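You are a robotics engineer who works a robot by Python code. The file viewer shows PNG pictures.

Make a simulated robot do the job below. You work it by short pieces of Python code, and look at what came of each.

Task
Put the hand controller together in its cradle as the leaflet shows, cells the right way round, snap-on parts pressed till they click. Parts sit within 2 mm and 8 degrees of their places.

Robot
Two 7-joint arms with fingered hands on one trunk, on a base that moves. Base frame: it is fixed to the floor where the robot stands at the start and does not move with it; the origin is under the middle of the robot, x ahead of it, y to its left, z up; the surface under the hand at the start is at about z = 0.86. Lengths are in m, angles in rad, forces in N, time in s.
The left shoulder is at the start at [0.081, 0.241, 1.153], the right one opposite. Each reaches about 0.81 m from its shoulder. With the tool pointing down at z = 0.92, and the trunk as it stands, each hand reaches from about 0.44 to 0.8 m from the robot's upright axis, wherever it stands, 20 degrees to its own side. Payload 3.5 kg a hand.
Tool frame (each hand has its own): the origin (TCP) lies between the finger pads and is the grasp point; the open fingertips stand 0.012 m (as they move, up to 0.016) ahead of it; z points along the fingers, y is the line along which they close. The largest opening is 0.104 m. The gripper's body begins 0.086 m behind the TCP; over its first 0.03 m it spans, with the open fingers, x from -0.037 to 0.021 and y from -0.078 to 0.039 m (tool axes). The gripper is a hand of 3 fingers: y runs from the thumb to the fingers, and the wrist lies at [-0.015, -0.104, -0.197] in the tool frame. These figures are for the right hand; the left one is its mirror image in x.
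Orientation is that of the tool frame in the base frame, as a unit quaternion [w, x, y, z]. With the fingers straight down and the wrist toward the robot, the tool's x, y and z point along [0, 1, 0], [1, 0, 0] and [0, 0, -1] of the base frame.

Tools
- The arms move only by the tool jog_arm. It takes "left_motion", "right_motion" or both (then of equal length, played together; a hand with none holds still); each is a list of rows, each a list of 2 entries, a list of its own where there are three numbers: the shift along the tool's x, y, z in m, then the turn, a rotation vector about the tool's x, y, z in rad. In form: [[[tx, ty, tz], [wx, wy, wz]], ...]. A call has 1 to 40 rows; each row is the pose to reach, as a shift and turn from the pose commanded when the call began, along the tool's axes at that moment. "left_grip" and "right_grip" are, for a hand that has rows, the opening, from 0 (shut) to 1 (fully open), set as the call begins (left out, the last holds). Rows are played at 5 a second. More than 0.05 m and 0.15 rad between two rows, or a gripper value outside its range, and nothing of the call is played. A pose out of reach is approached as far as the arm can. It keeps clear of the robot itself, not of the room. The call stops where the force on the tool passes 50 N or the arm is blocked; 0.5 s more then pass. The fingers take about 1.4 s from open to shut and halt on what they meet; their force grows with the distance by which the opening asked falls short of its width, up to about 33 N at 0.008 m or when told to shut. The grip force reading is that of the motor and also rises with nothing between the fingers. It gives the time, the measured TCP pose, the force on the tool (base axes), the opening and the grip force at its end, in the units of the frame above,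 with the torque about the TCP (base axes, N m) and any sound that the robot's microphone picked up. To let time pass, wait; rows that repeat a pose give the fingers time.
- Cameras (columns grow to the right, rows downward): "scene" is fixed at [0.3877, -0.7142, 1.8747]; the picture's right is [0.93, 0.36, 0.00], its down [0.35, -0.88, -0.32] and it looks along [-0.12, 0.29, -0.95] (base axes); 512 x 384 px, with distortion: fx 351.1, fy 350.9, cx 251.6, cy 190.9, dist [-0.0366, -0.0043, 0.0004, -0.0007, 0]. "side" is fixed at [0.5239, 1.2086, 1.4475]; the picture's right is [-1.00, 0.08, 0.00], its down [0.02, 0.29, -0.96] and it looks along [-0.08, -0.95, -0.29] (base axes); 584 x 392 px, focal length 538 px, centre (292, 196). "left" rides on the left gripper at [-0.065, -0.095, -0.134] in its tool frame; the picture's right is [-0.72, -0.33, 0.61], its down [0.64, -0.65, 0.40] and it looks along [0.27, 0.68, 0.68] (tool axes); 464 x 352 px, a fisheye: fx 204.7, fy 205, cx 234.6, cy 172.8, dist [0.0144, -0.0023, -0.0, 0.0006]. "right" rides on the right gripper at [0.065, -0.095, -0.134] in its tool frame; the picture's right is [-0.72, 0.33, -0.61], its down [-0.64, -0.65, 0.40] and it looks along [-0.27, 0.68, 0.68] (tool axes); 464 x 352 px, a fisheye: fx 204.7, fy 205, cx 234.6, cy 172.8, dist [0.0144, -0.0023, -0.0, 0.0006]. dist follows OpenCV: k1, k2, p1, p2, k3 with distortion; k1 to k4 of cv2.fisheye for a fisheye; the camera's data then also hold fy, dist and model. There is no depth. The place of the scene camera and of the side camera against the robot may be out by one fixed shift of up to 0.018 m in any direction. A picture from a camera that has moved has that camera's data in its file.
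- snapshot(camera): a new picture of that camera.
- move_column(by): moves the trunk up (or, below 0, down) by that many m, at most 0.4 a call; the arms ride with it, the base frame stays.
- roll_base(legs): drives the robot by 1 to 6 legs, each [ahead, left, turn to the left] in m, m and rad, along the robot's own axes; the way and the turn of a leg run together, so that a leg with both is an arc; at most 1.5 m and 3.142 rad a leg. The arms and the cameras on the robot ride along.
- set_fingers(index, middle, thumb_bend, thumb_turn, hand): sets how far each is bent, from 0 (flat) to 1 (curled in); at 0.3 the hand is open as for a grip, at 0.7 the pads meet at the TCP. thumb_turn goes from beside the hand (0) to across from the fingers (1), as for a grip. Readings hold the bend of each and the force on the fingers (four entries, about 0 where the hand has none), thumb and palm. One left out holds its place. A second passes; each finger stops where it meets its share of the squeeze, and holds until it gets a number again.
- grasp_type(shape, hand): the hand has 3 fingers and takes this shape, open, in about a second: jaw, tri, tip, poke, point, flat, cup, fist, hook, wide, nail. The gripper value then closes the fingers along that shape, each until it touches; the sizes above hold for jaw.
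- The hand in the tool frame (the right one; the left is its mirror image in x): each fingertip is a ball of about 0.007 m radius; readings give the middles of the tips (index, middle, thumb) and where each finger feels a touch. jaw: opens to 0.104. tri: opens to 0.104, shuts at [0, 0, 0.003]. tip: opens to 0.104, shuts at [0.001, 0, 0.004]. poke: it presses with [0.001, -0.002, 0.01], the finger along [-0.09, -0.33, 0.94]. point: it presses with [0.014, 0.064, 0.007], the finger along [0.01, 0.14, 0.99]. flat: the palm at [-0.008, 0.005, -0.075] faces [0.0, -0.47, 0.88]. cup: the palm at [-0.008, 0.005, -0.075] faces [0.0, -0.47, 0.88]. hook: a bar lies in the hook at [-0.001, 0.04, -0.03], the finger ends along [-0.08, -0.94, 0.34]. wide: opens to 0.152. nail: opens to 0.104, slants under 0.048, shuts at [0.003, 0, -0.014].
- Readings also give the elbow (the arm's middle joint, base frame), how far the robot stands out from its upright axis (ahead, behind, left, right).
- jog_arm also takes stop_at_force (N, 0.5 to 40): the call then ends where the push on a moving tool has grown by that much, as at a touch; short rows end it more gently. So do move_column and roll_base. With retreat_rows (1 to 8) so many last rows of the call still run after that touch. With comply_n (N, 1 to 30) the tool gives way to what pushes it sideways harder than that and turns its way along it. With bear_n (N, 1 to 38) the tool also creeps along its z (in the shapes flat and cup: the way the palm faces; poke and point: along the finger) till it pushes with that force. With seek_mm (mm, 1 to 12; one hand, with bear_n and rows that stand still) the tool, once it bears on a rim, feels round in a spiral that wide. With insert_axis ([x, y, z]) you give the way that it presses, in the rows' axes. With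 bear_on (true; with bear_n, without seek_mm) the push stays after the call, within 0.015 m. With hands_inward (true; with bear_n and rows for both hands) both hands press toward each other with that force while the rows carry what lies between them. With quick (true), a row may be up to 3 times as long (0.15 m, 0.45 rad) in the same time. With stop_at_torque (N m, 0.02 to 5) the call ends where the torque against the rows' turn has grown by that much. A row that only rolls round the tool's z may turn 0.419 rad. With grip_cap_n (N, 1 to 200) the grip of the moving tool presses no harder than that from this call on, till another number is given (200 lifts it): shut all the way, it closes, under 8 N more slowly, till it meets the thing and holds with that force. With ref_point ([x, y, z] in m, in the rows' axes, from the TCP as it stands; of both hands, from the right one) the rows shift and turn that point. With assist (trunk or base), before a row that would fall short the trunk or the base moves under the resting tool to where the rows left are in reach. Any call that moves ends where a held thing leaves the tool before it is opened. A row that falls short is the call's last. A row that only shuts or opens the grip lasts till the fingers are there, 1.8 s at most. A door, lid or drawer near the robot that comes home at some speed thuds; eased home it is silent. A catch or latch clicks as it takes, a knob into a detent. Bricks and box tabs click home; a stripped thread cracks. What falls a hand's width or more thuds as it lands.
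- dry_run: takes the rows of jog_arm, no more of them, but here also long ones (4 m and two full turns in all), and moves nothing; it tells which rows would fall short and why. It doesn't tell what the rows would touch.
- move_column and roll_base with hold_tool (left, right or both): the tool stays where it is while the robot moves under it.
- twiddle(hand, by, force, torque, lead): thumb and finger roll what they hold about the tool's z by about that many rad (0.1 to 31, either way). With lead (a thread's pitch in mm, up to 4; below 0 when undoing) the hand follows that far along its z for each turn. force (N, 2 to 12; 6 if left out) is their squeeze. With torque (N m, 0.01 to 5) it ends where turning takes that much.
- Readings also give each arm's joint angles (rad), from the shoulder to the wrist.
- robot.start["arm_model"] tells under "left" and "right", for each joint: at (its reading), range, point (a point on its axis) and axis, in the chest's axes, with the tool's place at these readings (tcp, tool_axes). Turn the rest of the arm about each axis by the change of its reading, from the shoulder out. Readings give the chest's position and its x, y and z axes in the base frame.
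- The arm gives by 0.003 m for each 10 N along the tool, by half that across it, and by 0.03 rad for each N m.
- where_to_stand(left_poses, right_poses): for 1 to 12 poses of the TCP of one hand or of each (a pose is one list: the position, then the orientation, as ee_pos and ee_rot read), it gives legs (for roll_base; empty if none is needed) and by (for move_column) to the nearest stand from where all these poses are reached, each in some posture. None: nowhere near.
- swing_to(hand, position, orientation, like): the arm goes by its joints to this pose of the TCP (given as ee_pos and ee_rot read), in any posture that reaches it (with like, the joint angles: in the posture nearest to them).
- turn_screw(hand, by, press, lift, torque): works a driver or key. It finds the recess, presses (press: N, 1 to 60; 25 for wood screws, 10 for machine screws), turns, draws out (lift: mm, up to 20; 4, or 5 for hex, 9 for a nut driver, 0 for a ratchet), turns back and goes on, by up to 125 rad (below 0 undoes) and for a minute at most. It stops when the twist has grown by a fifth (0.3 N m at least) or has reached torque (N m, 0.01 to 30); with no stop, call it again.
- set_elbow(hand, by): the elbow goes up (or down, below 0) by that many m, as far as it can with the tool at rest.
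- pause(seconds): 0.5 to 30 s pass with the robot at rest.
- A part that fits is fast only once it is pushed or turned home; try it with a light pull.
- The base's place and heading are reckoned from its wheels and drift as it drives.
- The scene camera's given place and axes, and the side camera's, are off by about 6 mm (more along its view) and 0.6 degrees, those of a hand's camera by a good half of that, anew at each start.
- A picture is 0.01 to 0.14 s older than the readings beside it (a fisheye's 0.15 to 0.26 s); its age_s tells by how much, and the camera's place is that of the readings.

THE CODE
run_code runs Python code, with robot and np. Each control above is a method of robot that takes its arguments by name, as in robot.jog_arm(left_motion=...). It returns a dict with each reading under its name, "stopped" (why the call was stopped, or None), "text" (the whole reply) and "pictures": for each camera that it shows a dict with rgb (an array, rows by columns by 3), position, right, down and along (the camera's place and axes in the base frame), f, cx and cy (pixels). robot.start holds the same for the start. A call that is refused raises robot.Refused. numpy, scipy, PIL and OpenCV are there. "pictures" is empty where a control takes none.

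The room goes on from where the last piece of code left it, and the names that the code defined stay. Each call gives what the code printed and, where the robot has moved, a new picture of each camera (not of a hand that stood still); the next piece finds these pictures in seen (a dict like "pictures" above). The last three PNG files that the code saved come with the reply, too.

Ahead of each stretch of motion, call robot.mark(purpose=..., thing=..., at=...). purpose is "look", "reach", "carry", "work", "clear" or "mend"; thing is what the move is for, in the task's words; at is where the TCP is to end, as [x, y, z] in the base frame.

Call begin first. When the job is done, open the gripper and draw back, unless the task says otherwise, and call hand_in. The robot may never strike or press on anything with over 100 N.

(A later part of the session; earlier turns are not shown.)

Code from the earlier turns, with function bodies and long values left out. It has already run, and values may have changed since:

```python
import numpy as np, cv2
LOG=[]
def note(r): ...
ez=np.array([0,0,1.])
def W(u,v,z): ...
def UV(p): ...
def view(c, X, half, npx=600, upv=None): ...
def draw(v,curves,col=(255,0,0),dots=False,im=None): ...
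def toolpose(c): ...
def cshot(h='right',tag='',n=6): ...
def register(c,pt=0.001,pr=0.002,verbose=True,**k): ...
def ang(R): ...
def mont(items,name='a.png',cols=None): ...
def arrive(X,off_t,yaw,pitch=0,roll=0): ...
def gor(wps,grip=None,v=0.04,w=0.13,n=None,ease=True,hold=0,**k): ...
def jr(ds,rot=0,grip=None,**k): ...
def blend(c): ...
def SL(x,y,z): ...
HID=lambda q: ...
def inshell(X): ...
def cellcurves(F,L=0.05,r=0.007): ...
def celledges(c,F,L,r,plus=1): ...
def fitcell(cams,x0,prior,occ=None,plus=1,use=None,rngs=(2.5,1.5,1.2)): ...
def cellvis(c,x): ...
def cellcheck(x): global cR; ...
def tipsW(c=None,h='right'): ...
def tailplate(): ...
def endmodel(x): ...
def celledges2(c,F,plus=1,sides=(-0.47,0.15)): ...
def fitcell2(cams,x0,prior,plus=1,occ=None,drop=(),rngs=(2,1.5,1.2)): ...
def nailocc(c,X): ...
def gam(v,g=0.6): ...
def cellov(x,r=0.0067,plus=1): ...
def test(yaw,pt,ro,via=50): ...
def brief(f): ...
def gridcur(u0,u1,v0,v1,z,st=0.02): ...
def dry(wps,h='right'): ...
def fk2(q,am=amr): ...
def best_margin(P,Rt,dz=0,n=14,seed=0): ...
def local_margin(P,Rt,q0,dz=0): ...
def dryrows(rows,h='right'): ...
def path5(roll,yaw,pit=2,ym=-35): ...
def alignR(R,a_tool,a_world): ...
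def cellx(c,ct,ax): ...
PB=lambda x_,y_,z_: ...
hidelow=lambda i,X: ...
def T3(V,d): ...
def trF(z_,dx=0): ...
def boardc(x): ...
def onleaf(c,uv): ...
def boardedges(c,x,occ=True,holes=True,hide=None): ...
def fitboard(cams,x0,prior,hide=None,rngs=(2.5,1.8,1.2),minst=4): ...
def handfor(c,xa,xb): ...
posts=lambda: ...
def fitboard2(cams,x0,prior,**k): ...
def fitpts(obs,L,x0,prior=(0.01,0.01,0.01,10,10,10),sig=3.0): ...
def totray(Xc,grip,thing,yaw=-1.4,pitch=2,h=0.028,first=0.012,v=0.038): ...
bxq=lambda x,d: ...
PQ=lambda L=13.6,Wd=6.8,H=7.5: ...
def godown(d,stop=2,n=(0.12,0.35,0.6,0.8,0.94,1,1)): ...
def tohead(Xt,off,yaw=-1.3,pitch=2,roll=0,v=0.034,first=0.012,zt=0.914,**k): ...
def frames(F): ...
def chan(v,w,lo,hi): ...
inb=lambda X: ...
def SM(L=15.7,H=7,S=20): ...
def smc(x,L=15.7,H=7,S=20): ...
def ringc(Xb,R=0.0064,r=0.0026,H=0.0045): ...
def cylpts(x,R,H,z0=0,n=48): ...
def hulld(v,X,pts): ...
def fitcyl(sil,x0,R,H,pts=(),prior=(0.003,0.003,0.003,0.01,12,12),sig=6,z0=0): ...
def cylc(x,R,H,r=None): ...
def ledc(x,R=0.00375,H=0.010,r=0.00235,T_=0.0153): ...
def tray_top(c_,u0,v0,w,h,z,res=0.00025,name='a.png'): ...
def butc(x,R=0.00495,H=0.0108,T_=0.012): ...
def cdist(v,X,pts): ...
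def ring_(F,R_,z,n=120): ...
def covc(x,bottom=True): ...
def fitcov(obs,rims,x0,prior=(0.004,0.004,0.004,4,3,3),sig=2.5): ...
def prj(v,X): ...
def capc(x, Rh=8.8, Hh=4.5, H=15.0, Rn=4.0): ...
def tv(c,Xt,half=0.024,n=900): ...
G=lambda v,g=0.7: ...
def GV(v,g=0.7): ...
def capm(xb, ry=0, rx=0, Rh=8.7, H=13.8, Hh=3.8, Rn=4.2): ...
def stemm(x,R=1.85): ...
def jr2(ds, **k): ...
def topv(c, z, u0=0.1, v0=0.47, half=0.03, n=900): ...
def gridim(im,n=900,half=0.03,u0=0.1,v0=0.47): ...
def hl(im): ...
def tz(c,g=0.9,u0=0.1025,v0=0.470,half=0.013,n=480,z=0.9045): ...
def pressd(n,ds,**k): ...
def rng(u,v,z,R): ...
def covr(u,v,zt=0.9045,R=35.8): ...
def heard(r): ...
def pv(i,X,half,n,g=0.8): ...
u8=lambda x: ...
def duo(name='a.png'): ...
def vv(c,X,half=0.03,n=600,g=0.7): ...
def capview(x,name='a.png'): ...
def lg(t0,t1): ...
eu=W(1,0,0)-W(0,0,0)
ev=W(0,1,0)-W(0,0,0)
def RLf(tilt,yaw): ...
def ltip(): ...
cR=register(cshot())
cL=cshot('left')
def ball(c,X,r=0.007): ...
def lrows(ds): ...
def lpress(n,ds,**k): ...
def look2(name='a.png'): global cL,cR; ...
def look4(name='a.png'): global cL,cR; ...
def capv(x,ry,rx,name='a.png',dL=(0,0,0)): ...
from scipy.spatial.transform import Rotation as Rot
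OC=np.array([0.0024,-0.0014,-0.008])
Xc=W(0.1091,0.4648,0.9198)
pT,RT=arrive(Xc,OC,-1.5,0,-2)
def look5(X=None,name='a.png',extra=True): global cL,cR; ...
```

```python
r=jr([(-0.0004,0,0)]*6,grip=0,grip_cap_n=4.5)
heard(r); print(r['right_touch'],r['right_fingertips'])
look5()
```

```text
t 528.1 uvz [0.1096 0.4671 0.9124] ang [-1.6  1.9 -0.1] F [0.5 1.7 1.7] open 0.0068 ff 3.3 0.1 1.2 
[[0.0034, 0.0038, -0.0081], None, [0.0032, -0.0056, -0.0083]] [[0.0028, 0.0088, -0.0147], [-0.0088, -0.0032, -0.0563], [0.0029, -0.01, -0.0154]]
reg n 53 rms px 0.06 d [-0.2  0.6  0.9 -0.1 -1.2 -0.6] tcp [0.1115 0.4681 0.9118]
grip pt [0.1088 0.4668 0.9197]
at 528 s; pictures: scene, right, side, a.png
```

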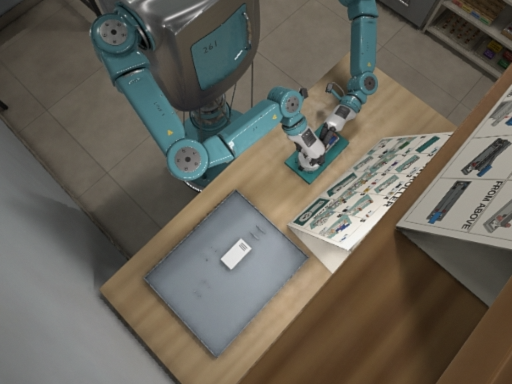

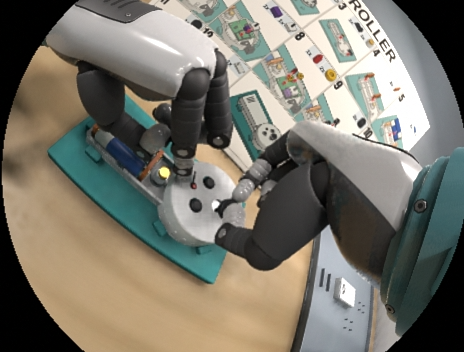

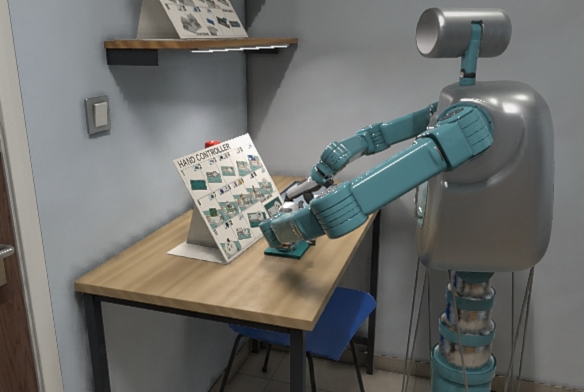

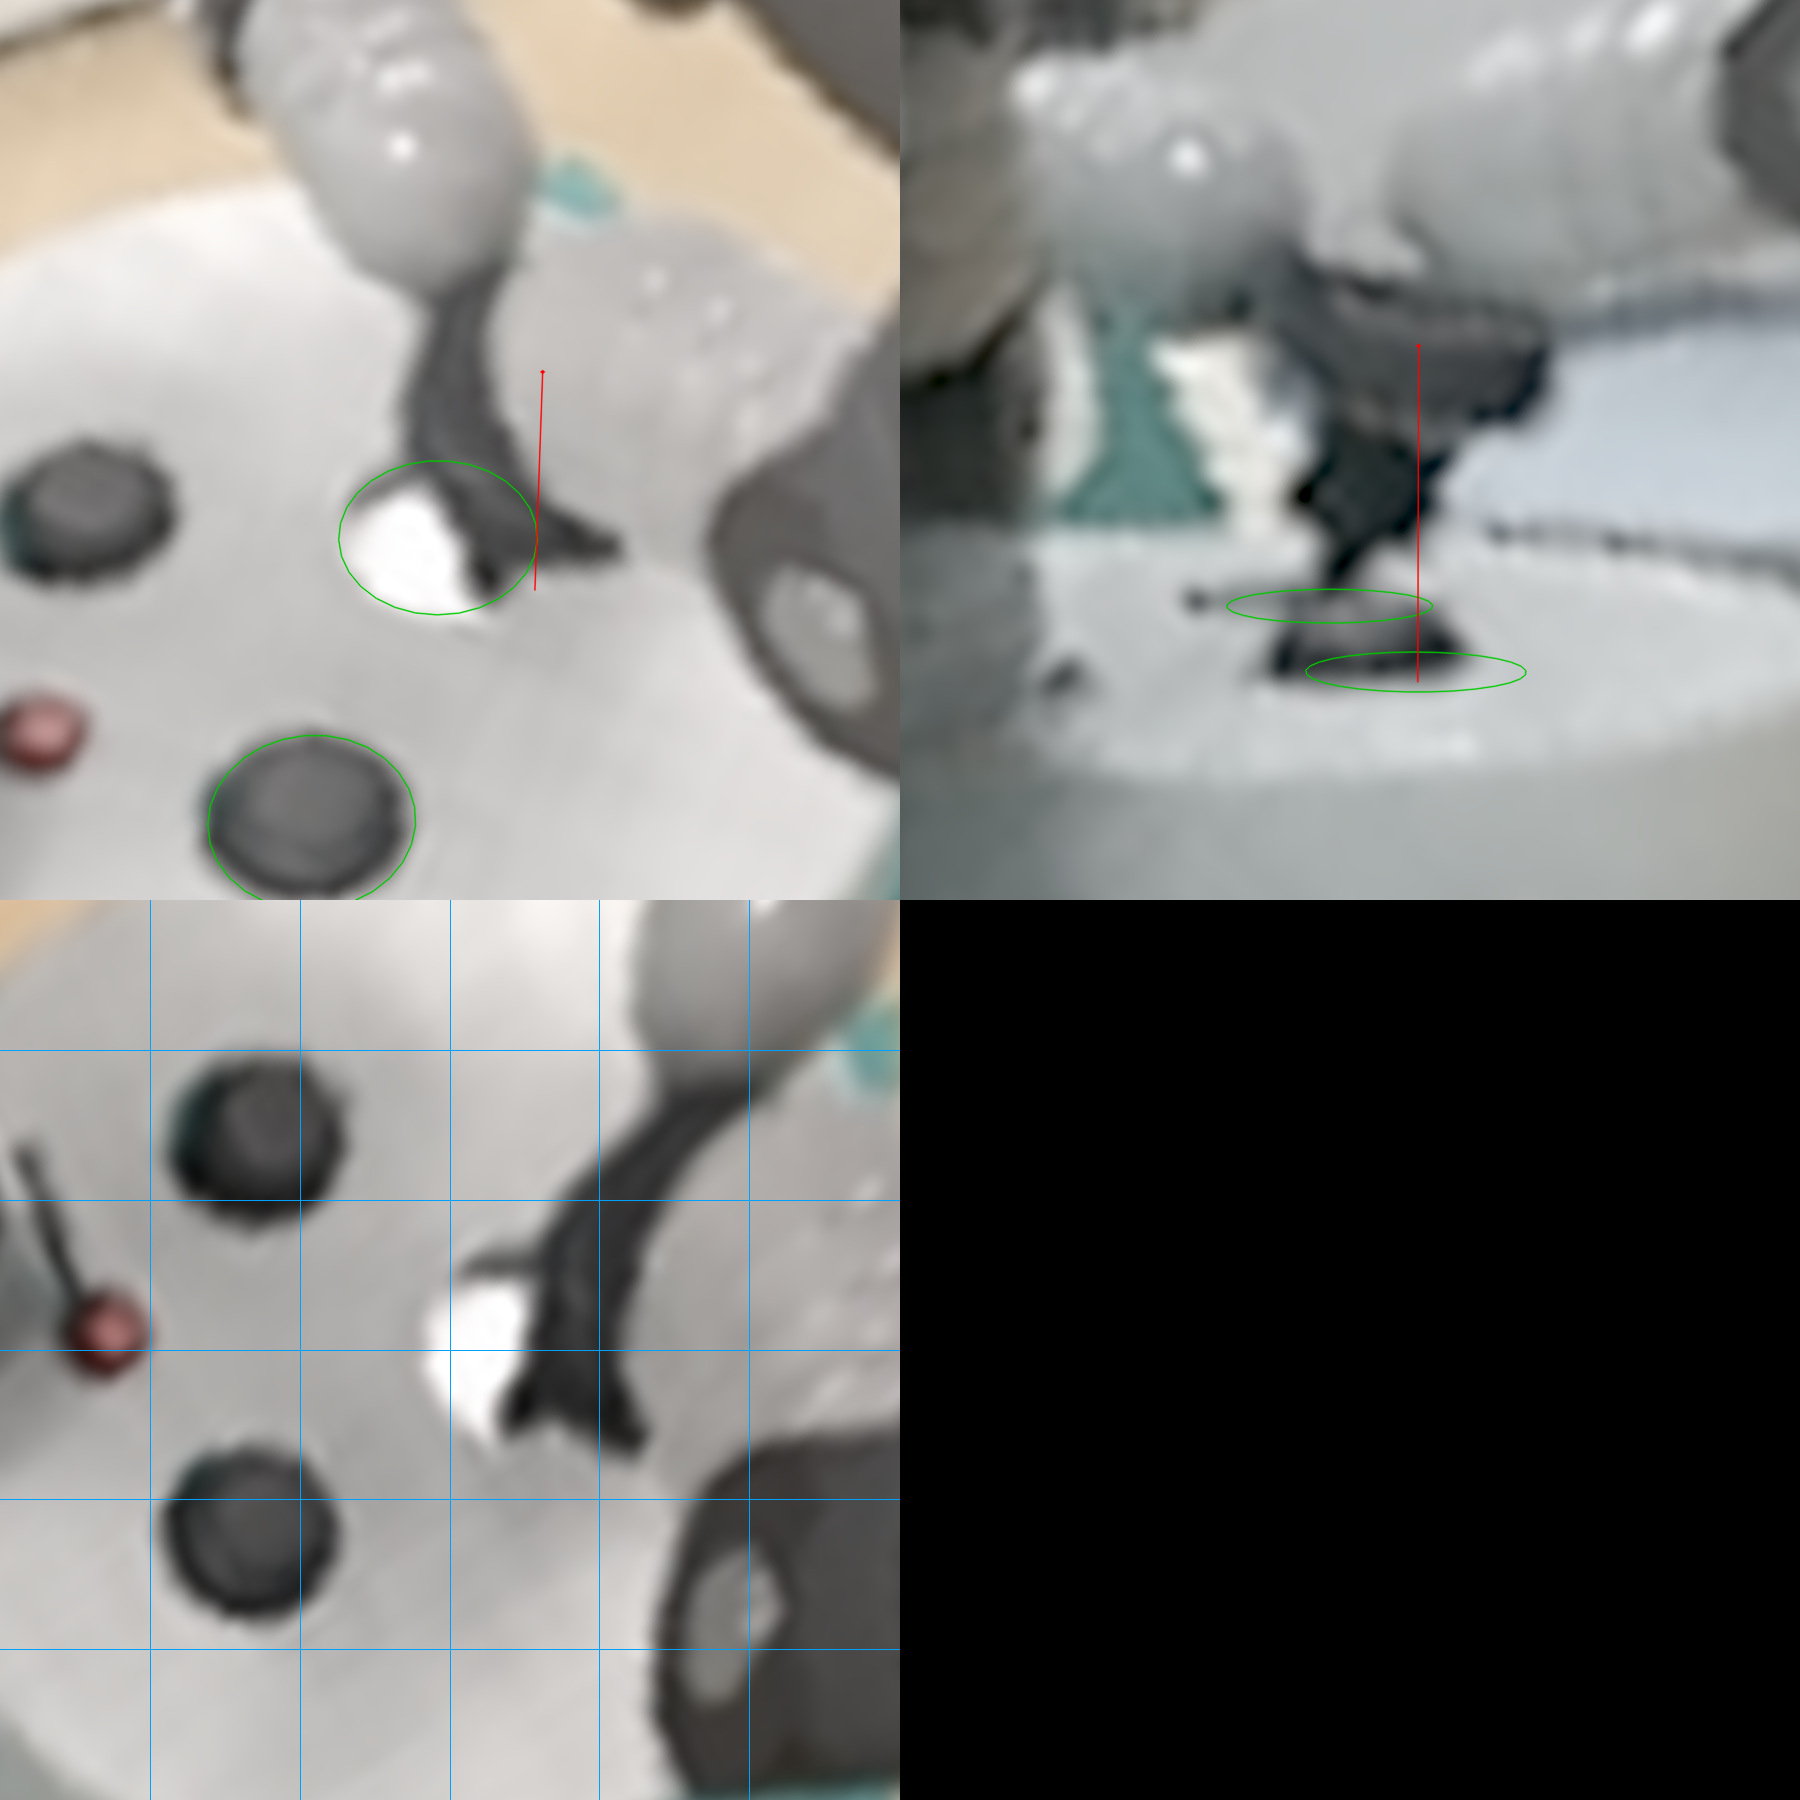

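```python
r=jr([(0,0,0),(0,-0.0003,0),(0,-0.0008,-0.001),(0,-0.0012,-0.0025),(0,-0.0012,-0.0034),(0,-0.0012,-0.0034),(0,-0.0012,-0.0034)],grip=0.25)
heard(r)
look5()
```

```text
t 530.3 uvz [0.1116 0.4659 0.9077] ang [-1.6  1.9 -0.1] F [ 0.8 -0.7  0.2] open 0.0268 ff 0.1 0.0 0.0 
reg n 50 rms px 0.06 d [-0.5 -1.2  0.5 -0.5  0.2 -0.7] tcp [0.1116 0.4665 0.9083]
grip pt [0.1089 0.4651 0.9162]
at 530 s; pictures: scene, right, side, a.png
```

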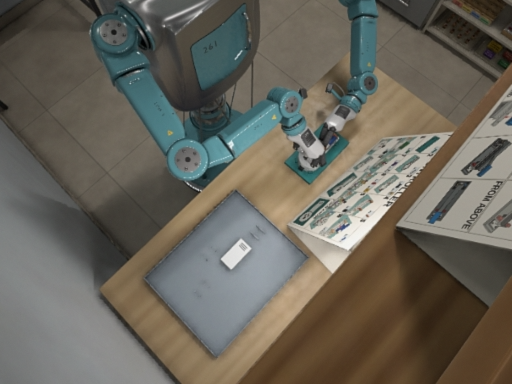

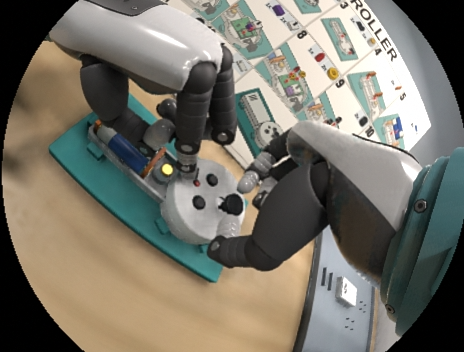

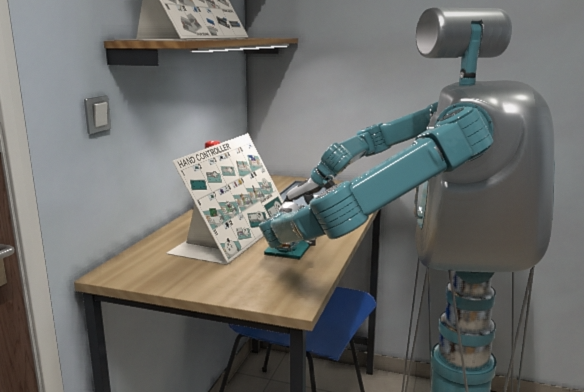

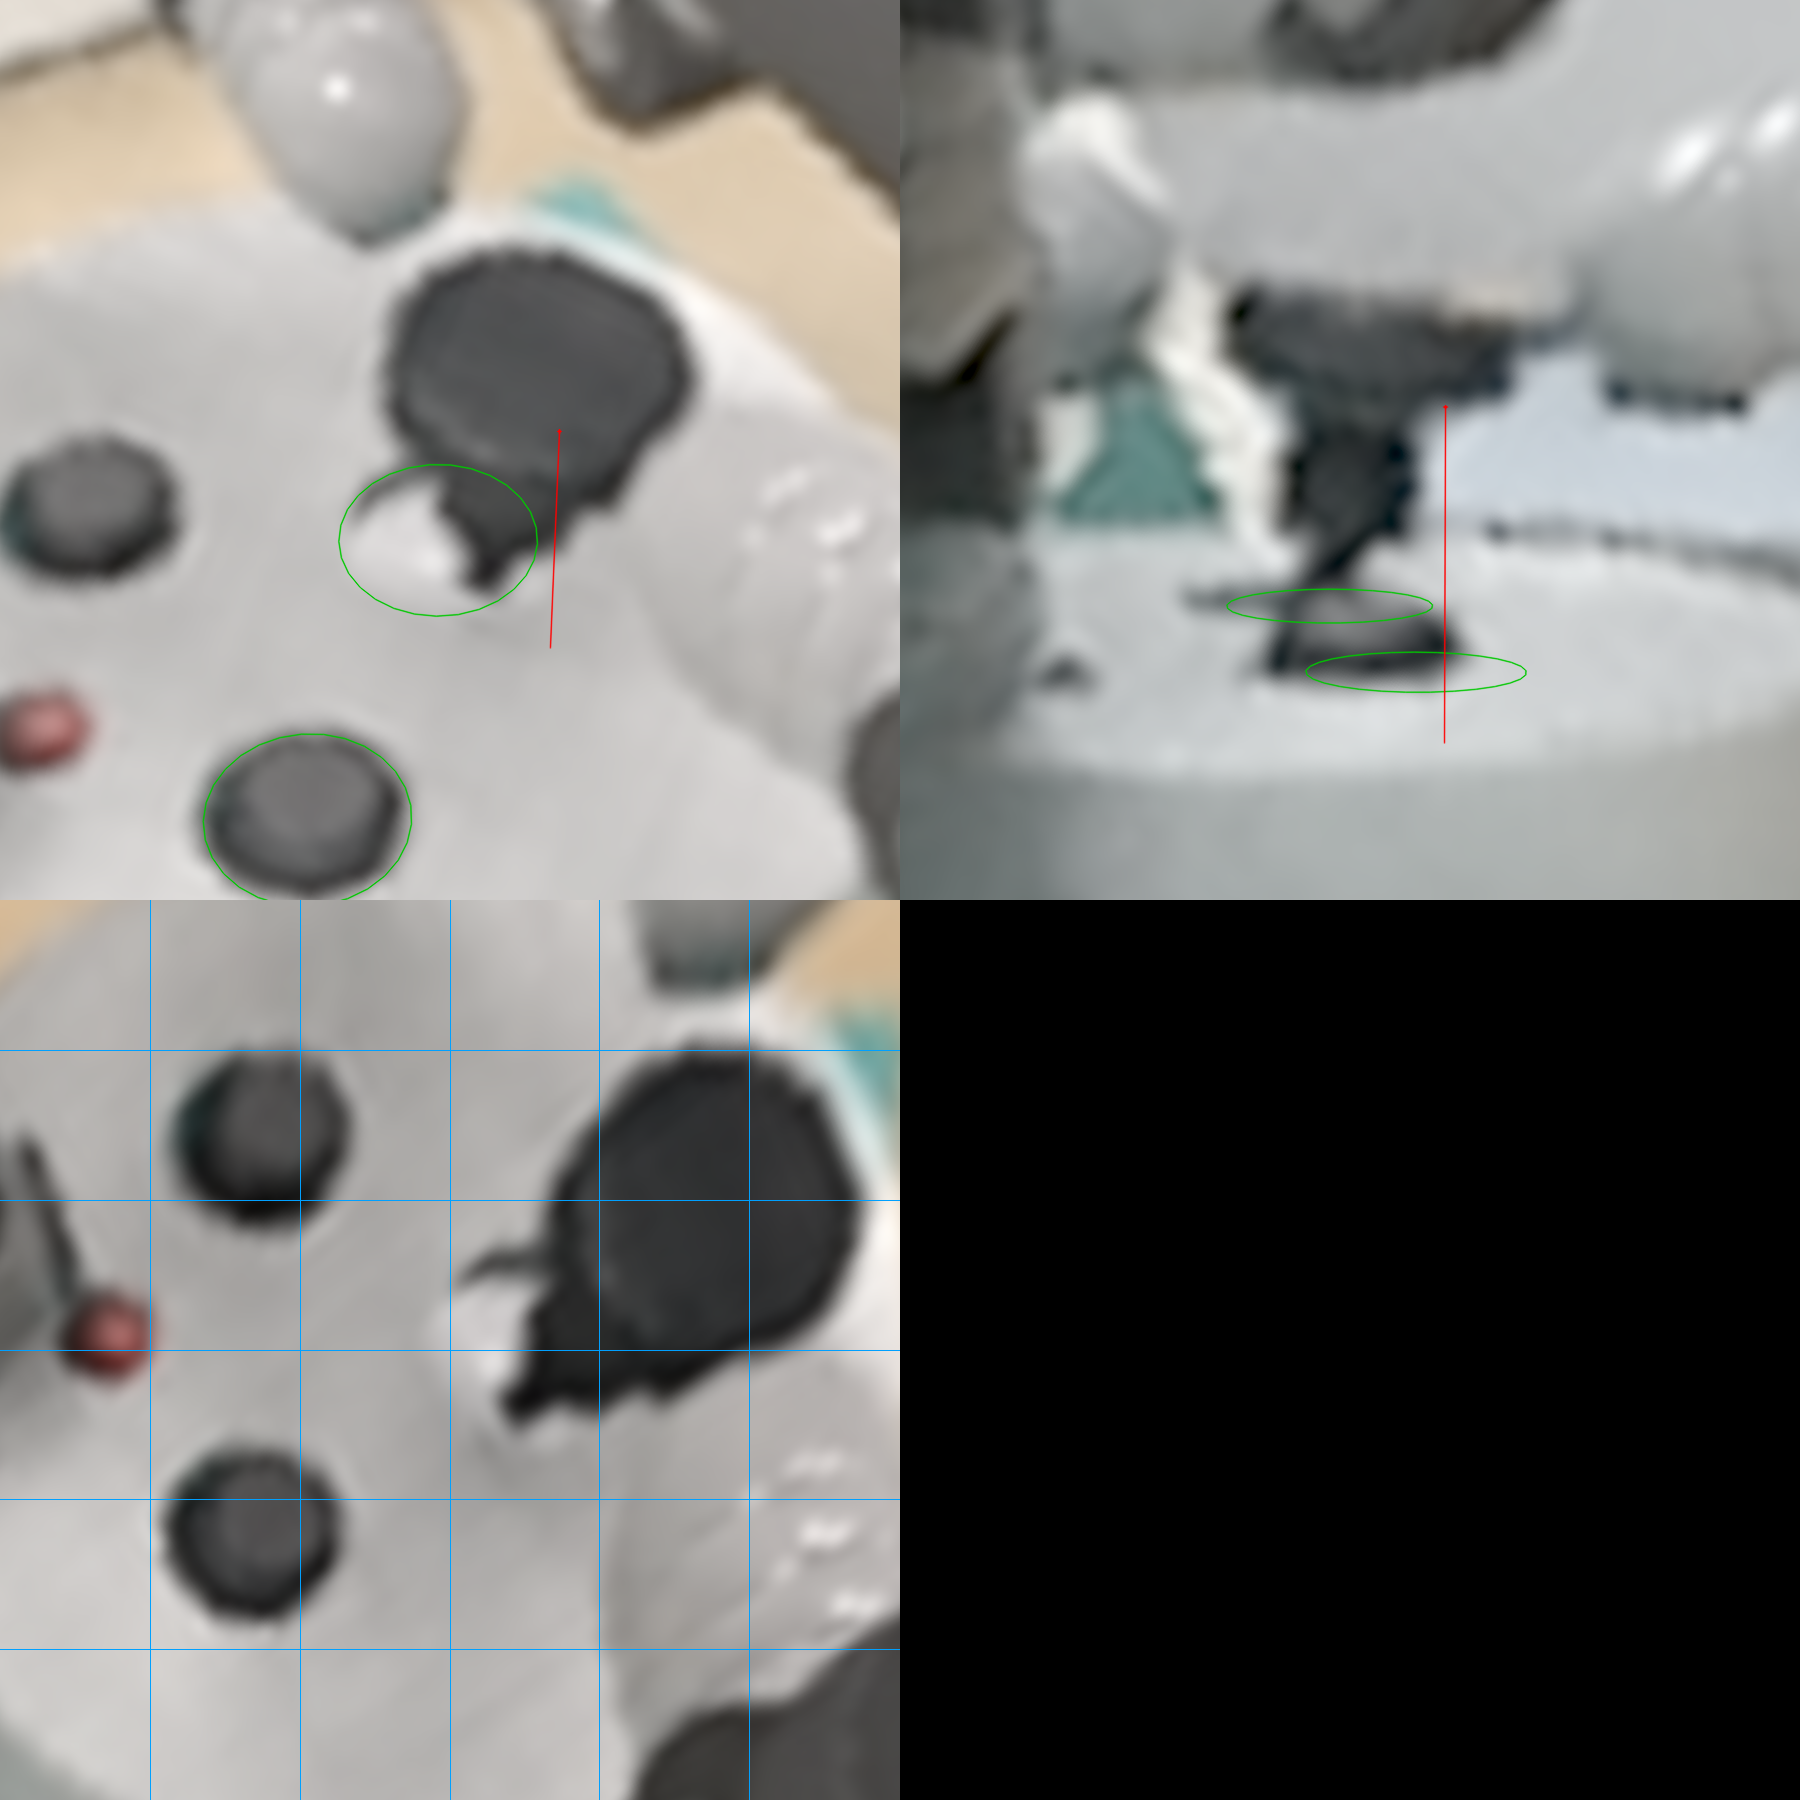

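```python
r=jr([(-0.0004,0.0007,0)]+[(-0.0006,0.0011,0)]*5,grip=0,grip_cap_n=4.5)
heard(r); print(r['right_touch'],r['right_fingertips'])
look5()
```

```text
t 532.4 uvz [0.1097 0.4675 0.9088] ang [-1.6  1.9 -0.1] F [ 0.6 -2.1  1.3] open 0.0125 ff 3.8 0.0 5.7 
[[0.0027, 0.0066, -0.0134], None, [0.0035, -0.0098, -0.0099]] [[0.0028, 0.0118, -0.0135], [-0.0094, -0.0043, -0.055], [0.0022, -0.0146, -0.0145]]
reg n 51 rms px 0.06 d [ 0.7 -0.3  1.1 -1.1 -0.4 -2. ] tcp [0.111  0.4674 0.9084]
grip pt [0.1083 0.466  0.9163]
at 532 s; pictures: scene, right, side, a.png
```

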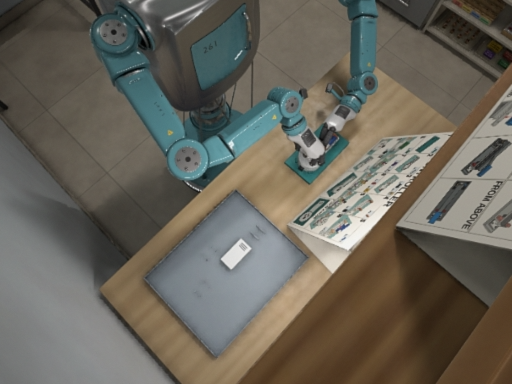

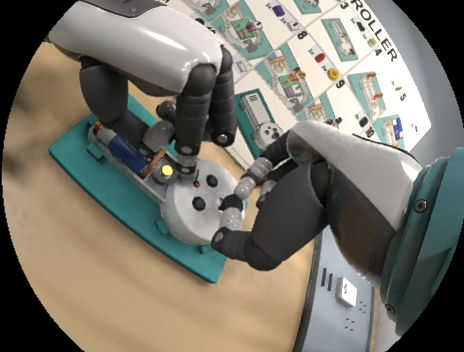

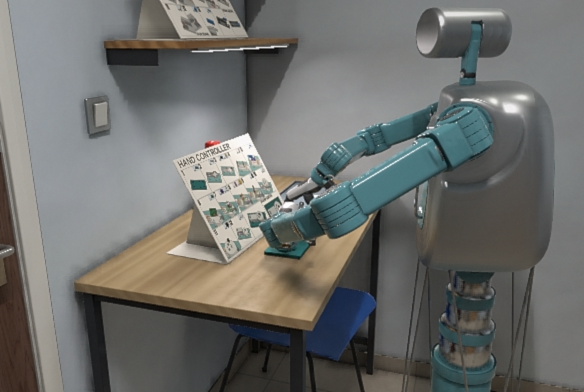

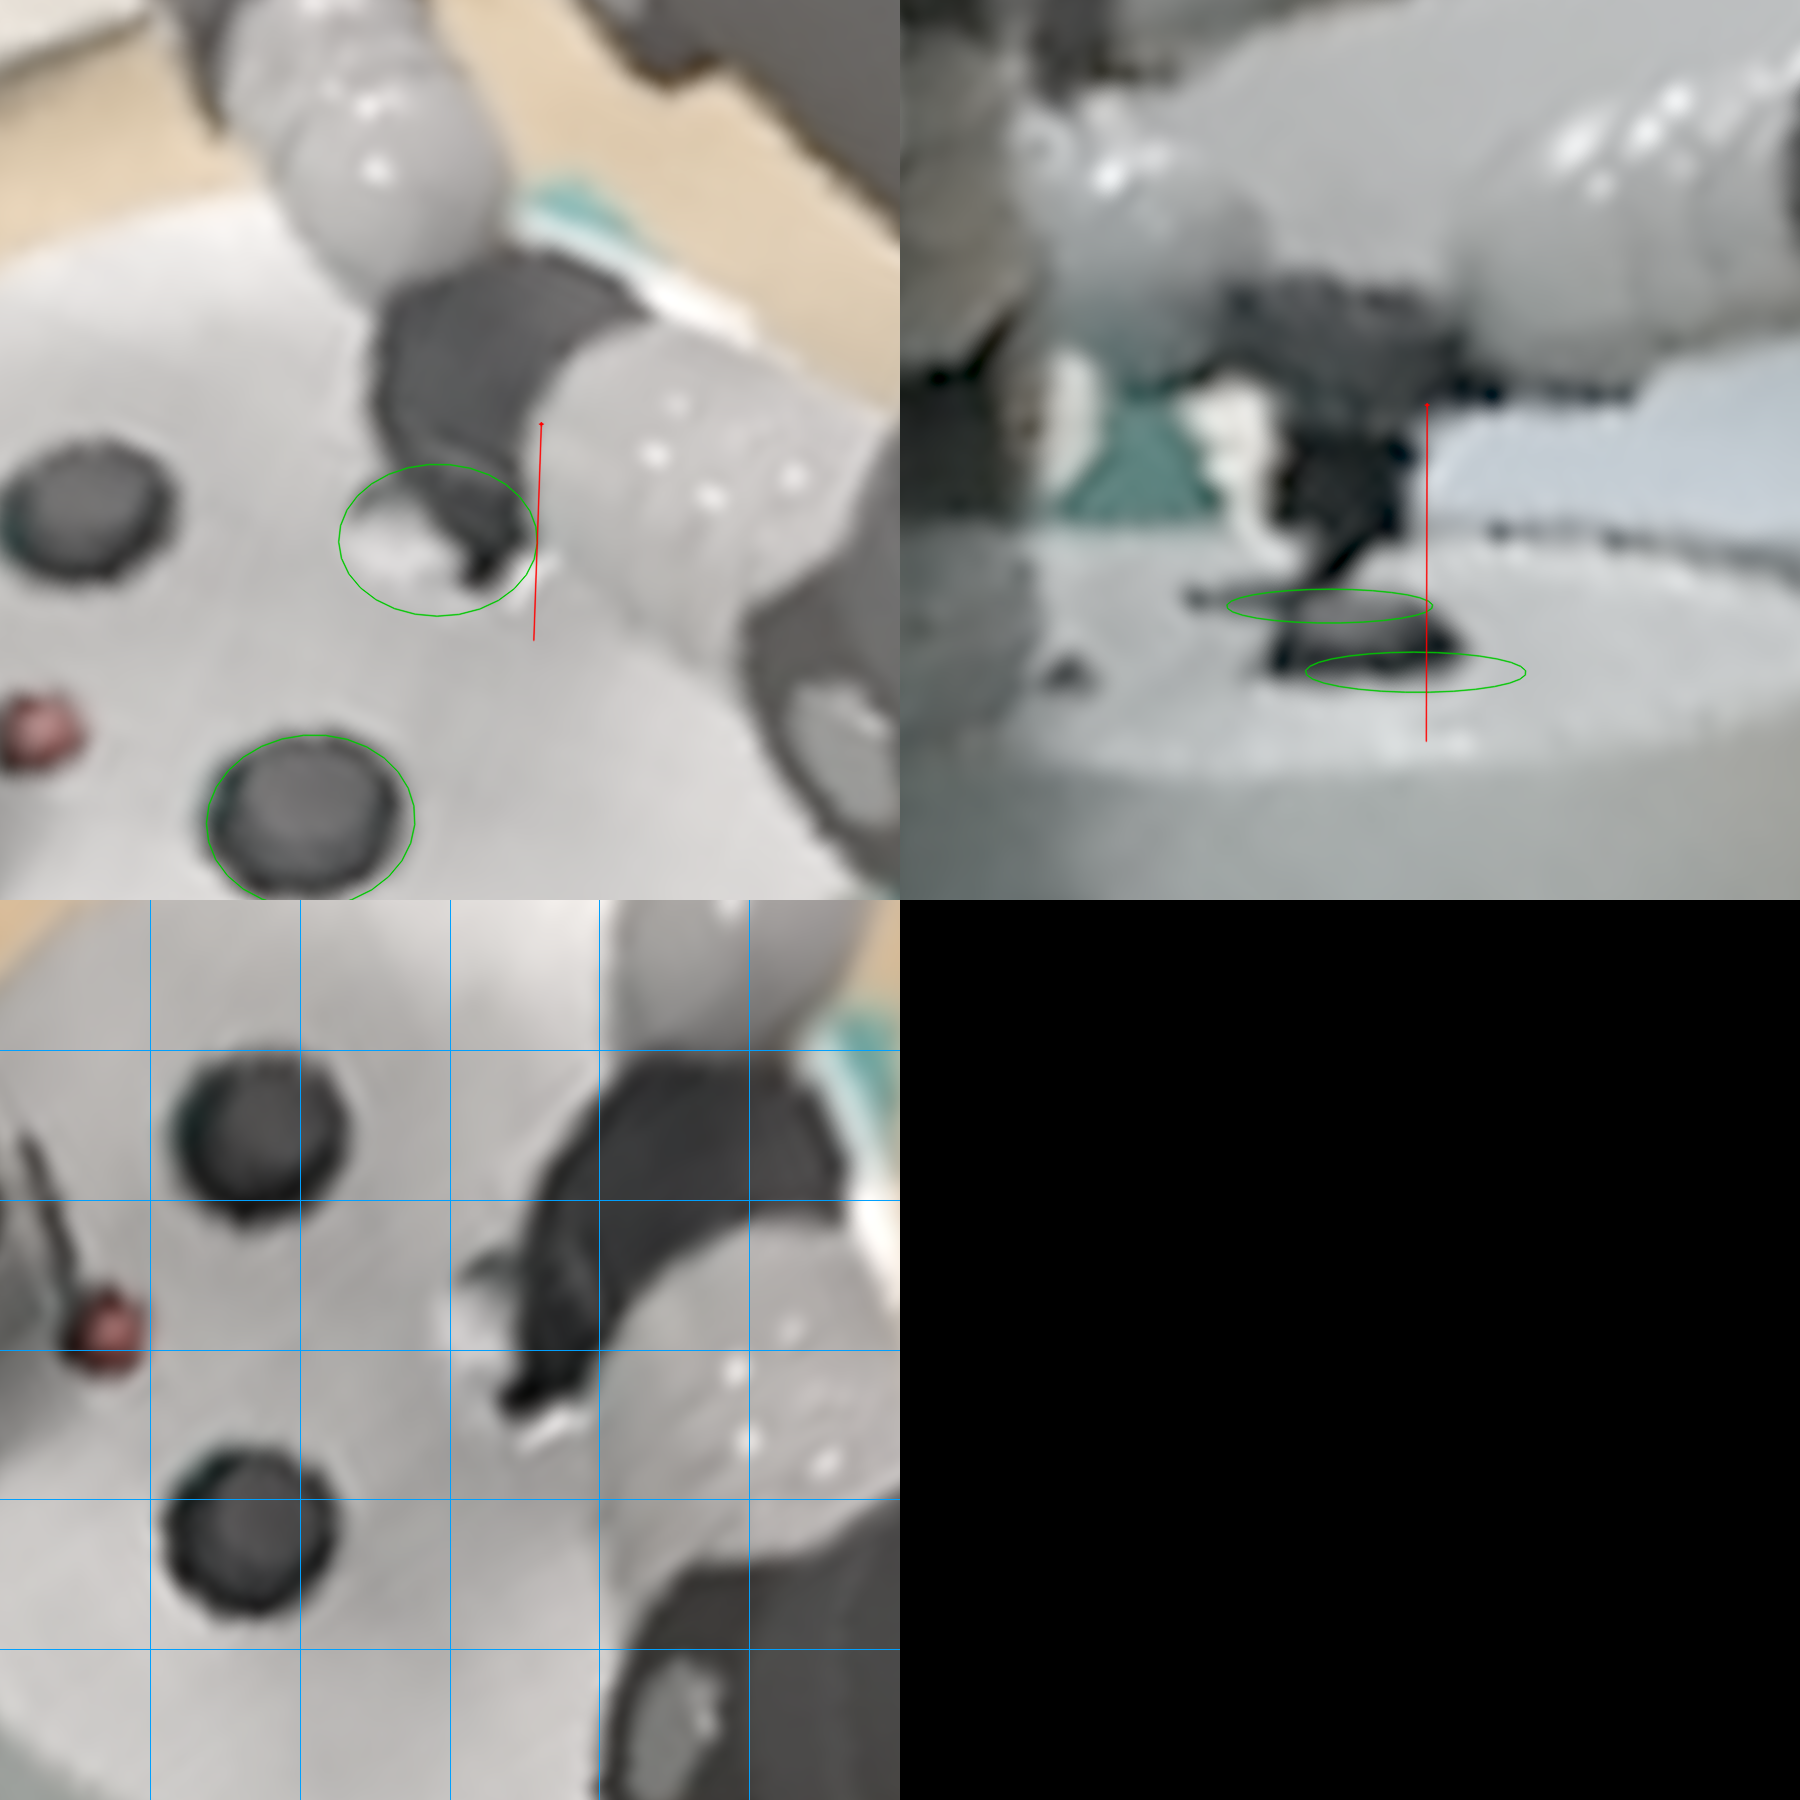

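```python
robot.mark(purpose='mend',thing='stick module',at=list(W(0.1075,0.471,0.908)))
r=jr([(-0.0006,0.0008,0),(-0.0014,0.0017,-0.0001),(-0.0022,0.0026,-0.0002),(-0.0029,0.0033,-0.0003),(-0.0032,0.0036,-0.0004),(-0.0032,0.0036,-0.0004),(-0.0032,0.0036,-0.0004)],stop_at_force=5)
heard(r); print(r['right_touch'],r['right_fingertips'])
look5()
```

```text
t 534.0 uvz [0.1072 0.4701 0.9079] ang [-1.6  1.9 -0.1] F [-0.3 -0.9  1.5] open 0.0117 ff 4.3 0.1 6.4 
   | heard: snap
[[0.0034, 0.0077, -0.0123], None, [0.0019, -0.0088, -0.0096]] [[0.0028, 0.0118, -0.0135], [-0.0094, -0.0043, -0.055], [0.0022, -0.0146, -0.0145]]
reg n 52 rms px 0.06 d [-0.9  0.4  0.4 -0.9 -1.4 -0.3] tcp [0.1076 0.4704 0.9079]
grip pt [0.1049 0.469  0.9158]
at 534 s; pictures: scene, right, side, a.png
```

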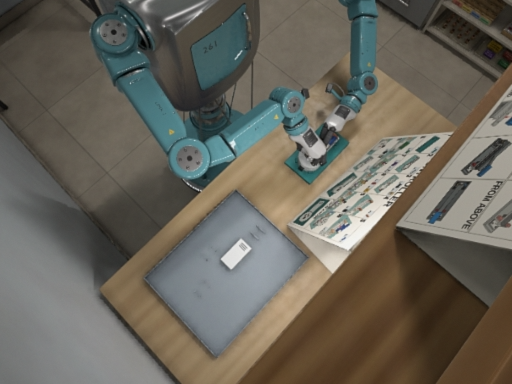

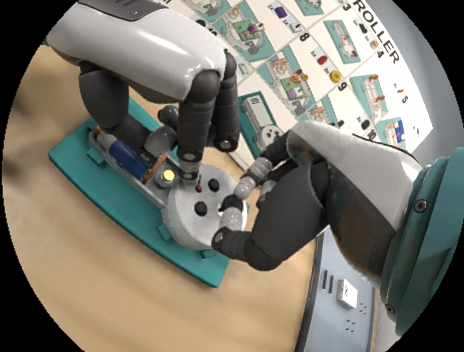

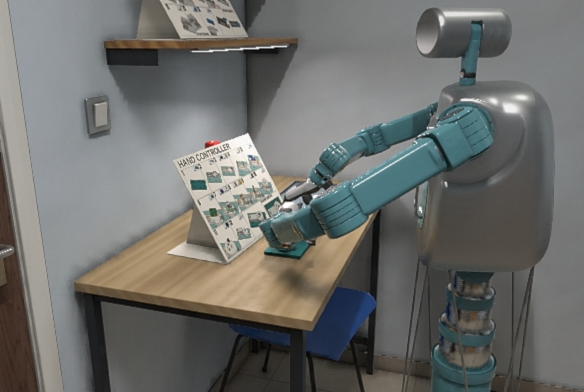

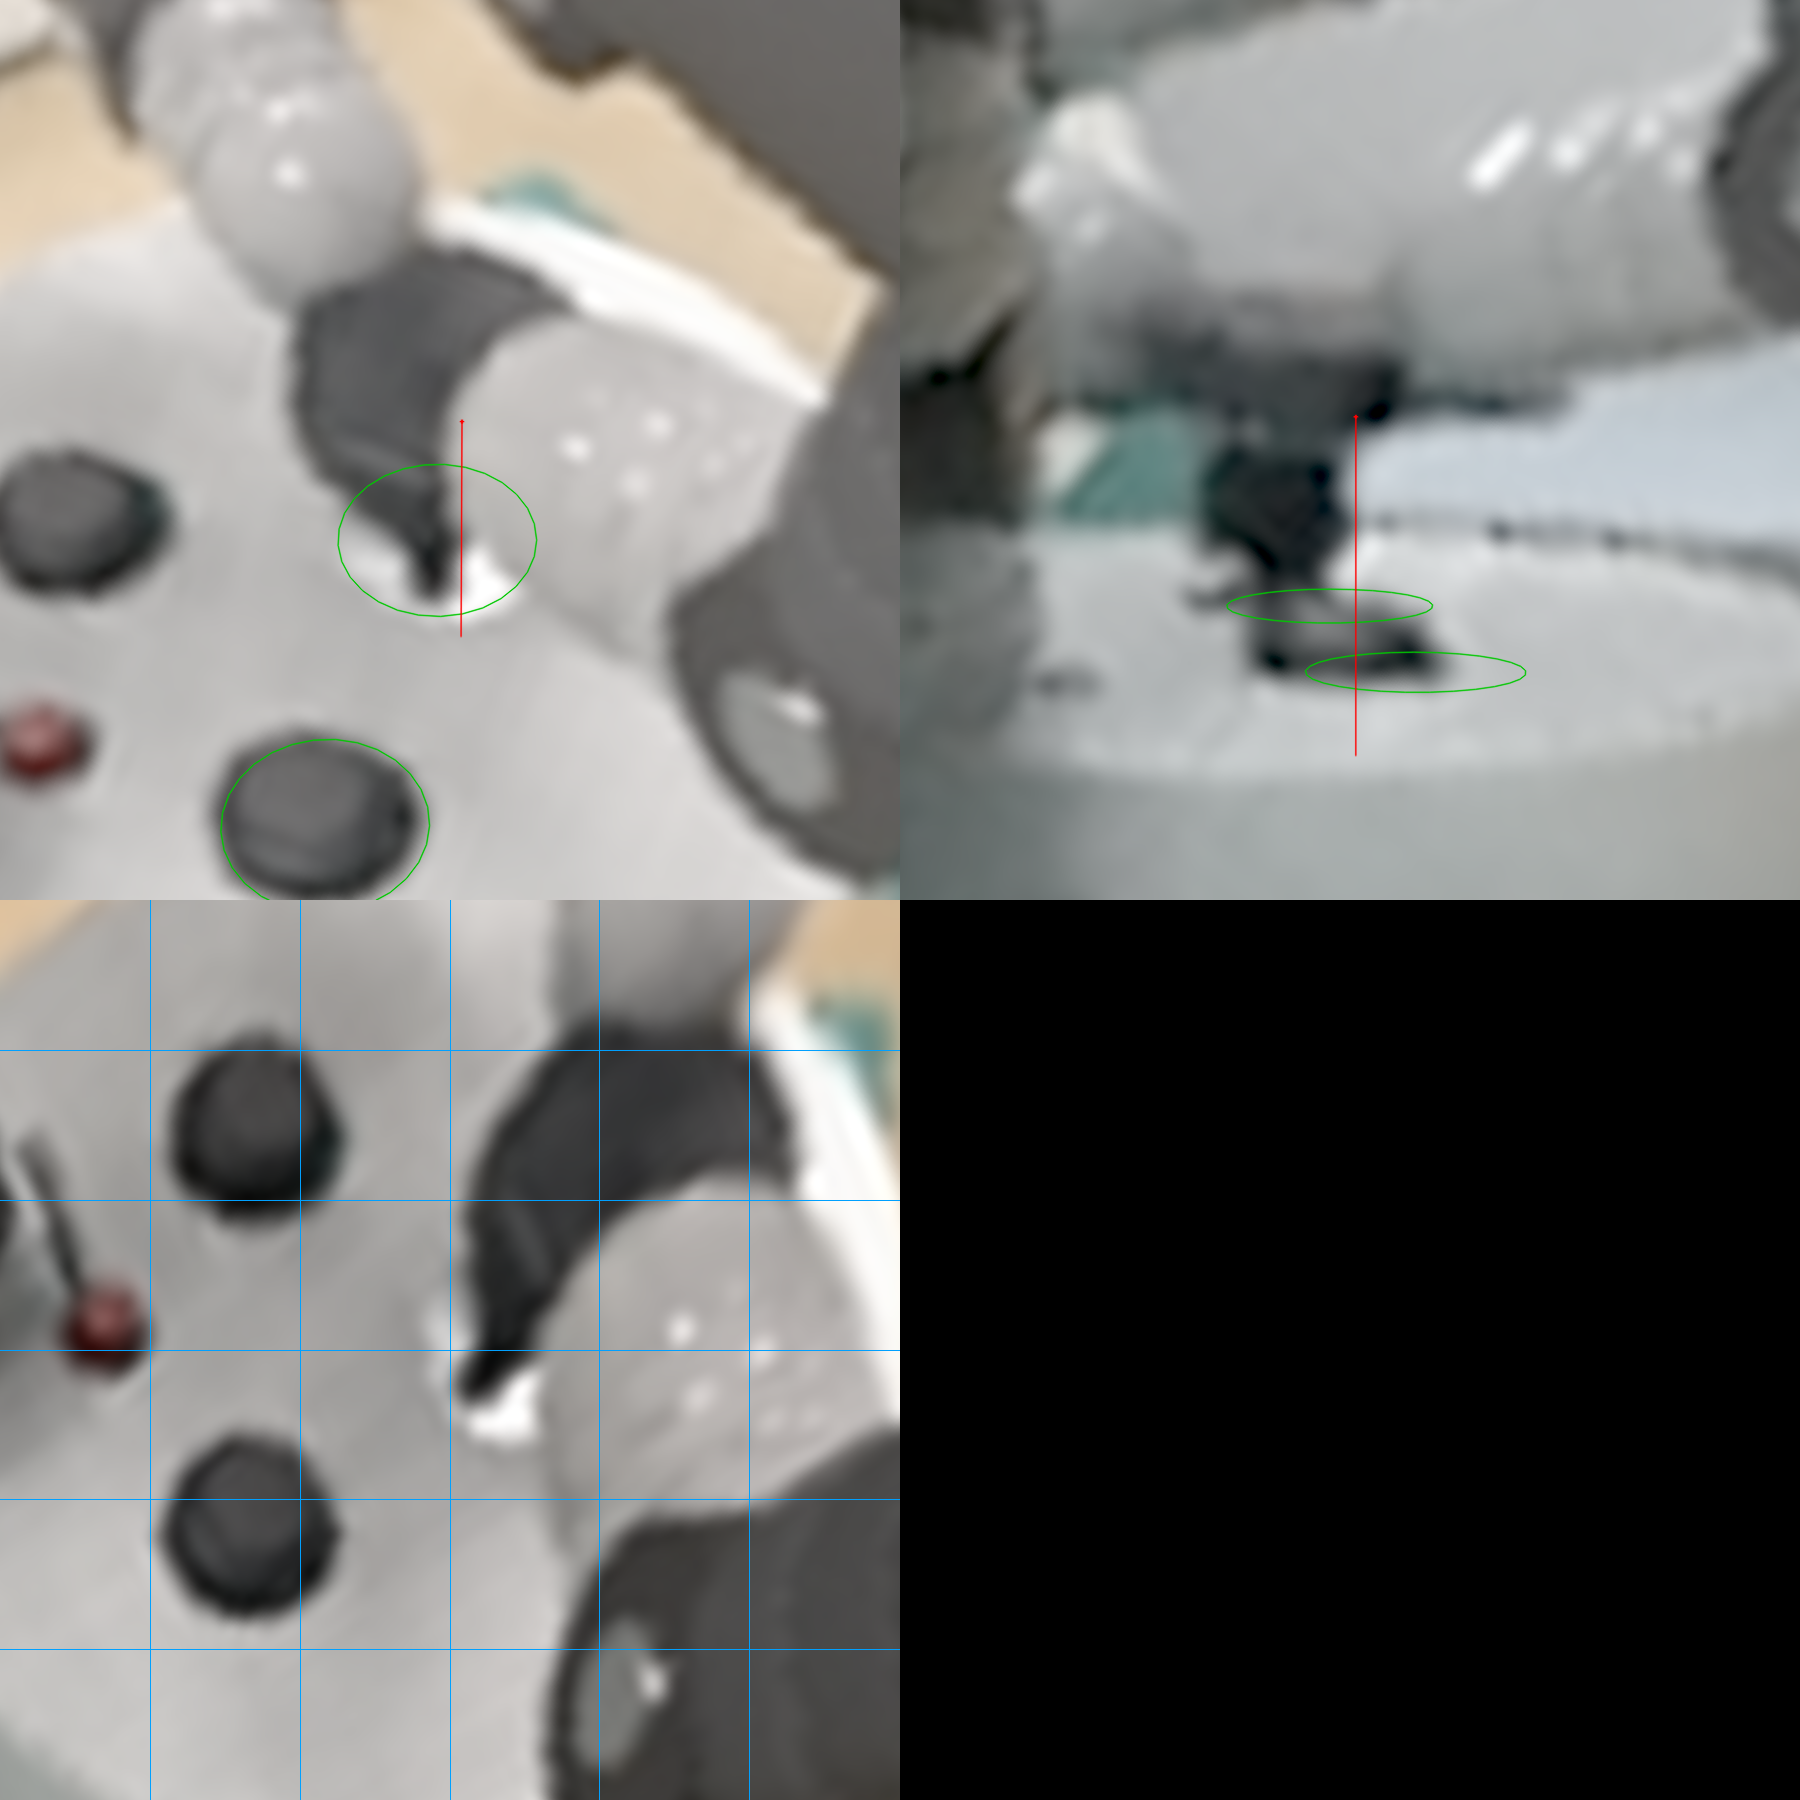

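```python
for r_ in LOG:
    if 450<r_['t']<456: print(r_['t'],np.round(UV(np.array(r_['right_ee_pos'])),4),r_['right_opening'],r_['right_fingertips'],r_.get('right_touch'))
robot.mark(purpose='clear',thing='stick cap',at=list(W(0.1076,0.468,0.9215)))
r=jr([(0,-0.0002,0),(0,-0.0003,0),(0,-0.0003,0.001),(0,-0.0003,0.005),(0,-0.0008,0.010),(0,-0.002,0.0135),(0,-0.002,0.0135),(0,-0.002,0.0135)],grip=0.23)
heard(r)
look5()
```

```text
450.9 [0.1034 0.461  0.9178] 0.0064 [[0.0022, 0.0088, -0.0144], [-0.0096, -0.0037, -0.048], [0.0031, -0.0122, -0.0152]] None
452.3 [0.1062 0.4565 0.916 ] 0.0041 [[0.0032, 0.0097, -0.0126], [-0.009, -0.0042, -0.0463], [0.003, -0.0099, -0.0155]] [[0.0073, 0.0127, -0.0053], None, None]
454.3 [0.1057 0.4564 0.9131] 0.0043 [[0.0038, 0.0091, -0.0139], [-0.009, -0.0042, -0.0463], [0.003, -0.0099, -0.0155]] [[0.006, 0.0122, -0.0071], None, None]
455.6 [0.1052 0.4567 0.9131] 0.0045 [[0.0038, 0.0091, -0.0139], [-0.009, -0.0042, -0.0463], [0.003, -0.0099, -0.0155]] [[0.0061, 0.0128, -0.0069], None, None]
t 536.6 uvz [0.1067 0.4669 0.9219] ang [-1.6  1.9 -0.1] F [-0.5  0.2  0.6] open 0.0243 ff 0.0 0.0 0.0 
reg n 56 rms px 0.07 d [-0.7 -0.8  0.8 -2.1 -0.7 -0.9] tcp [0.1072 0.4681 0.9208]
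grip pt [0.1045 0.4667 0.9287]
at 537 s; pictures: scene, right, side, a.png
```

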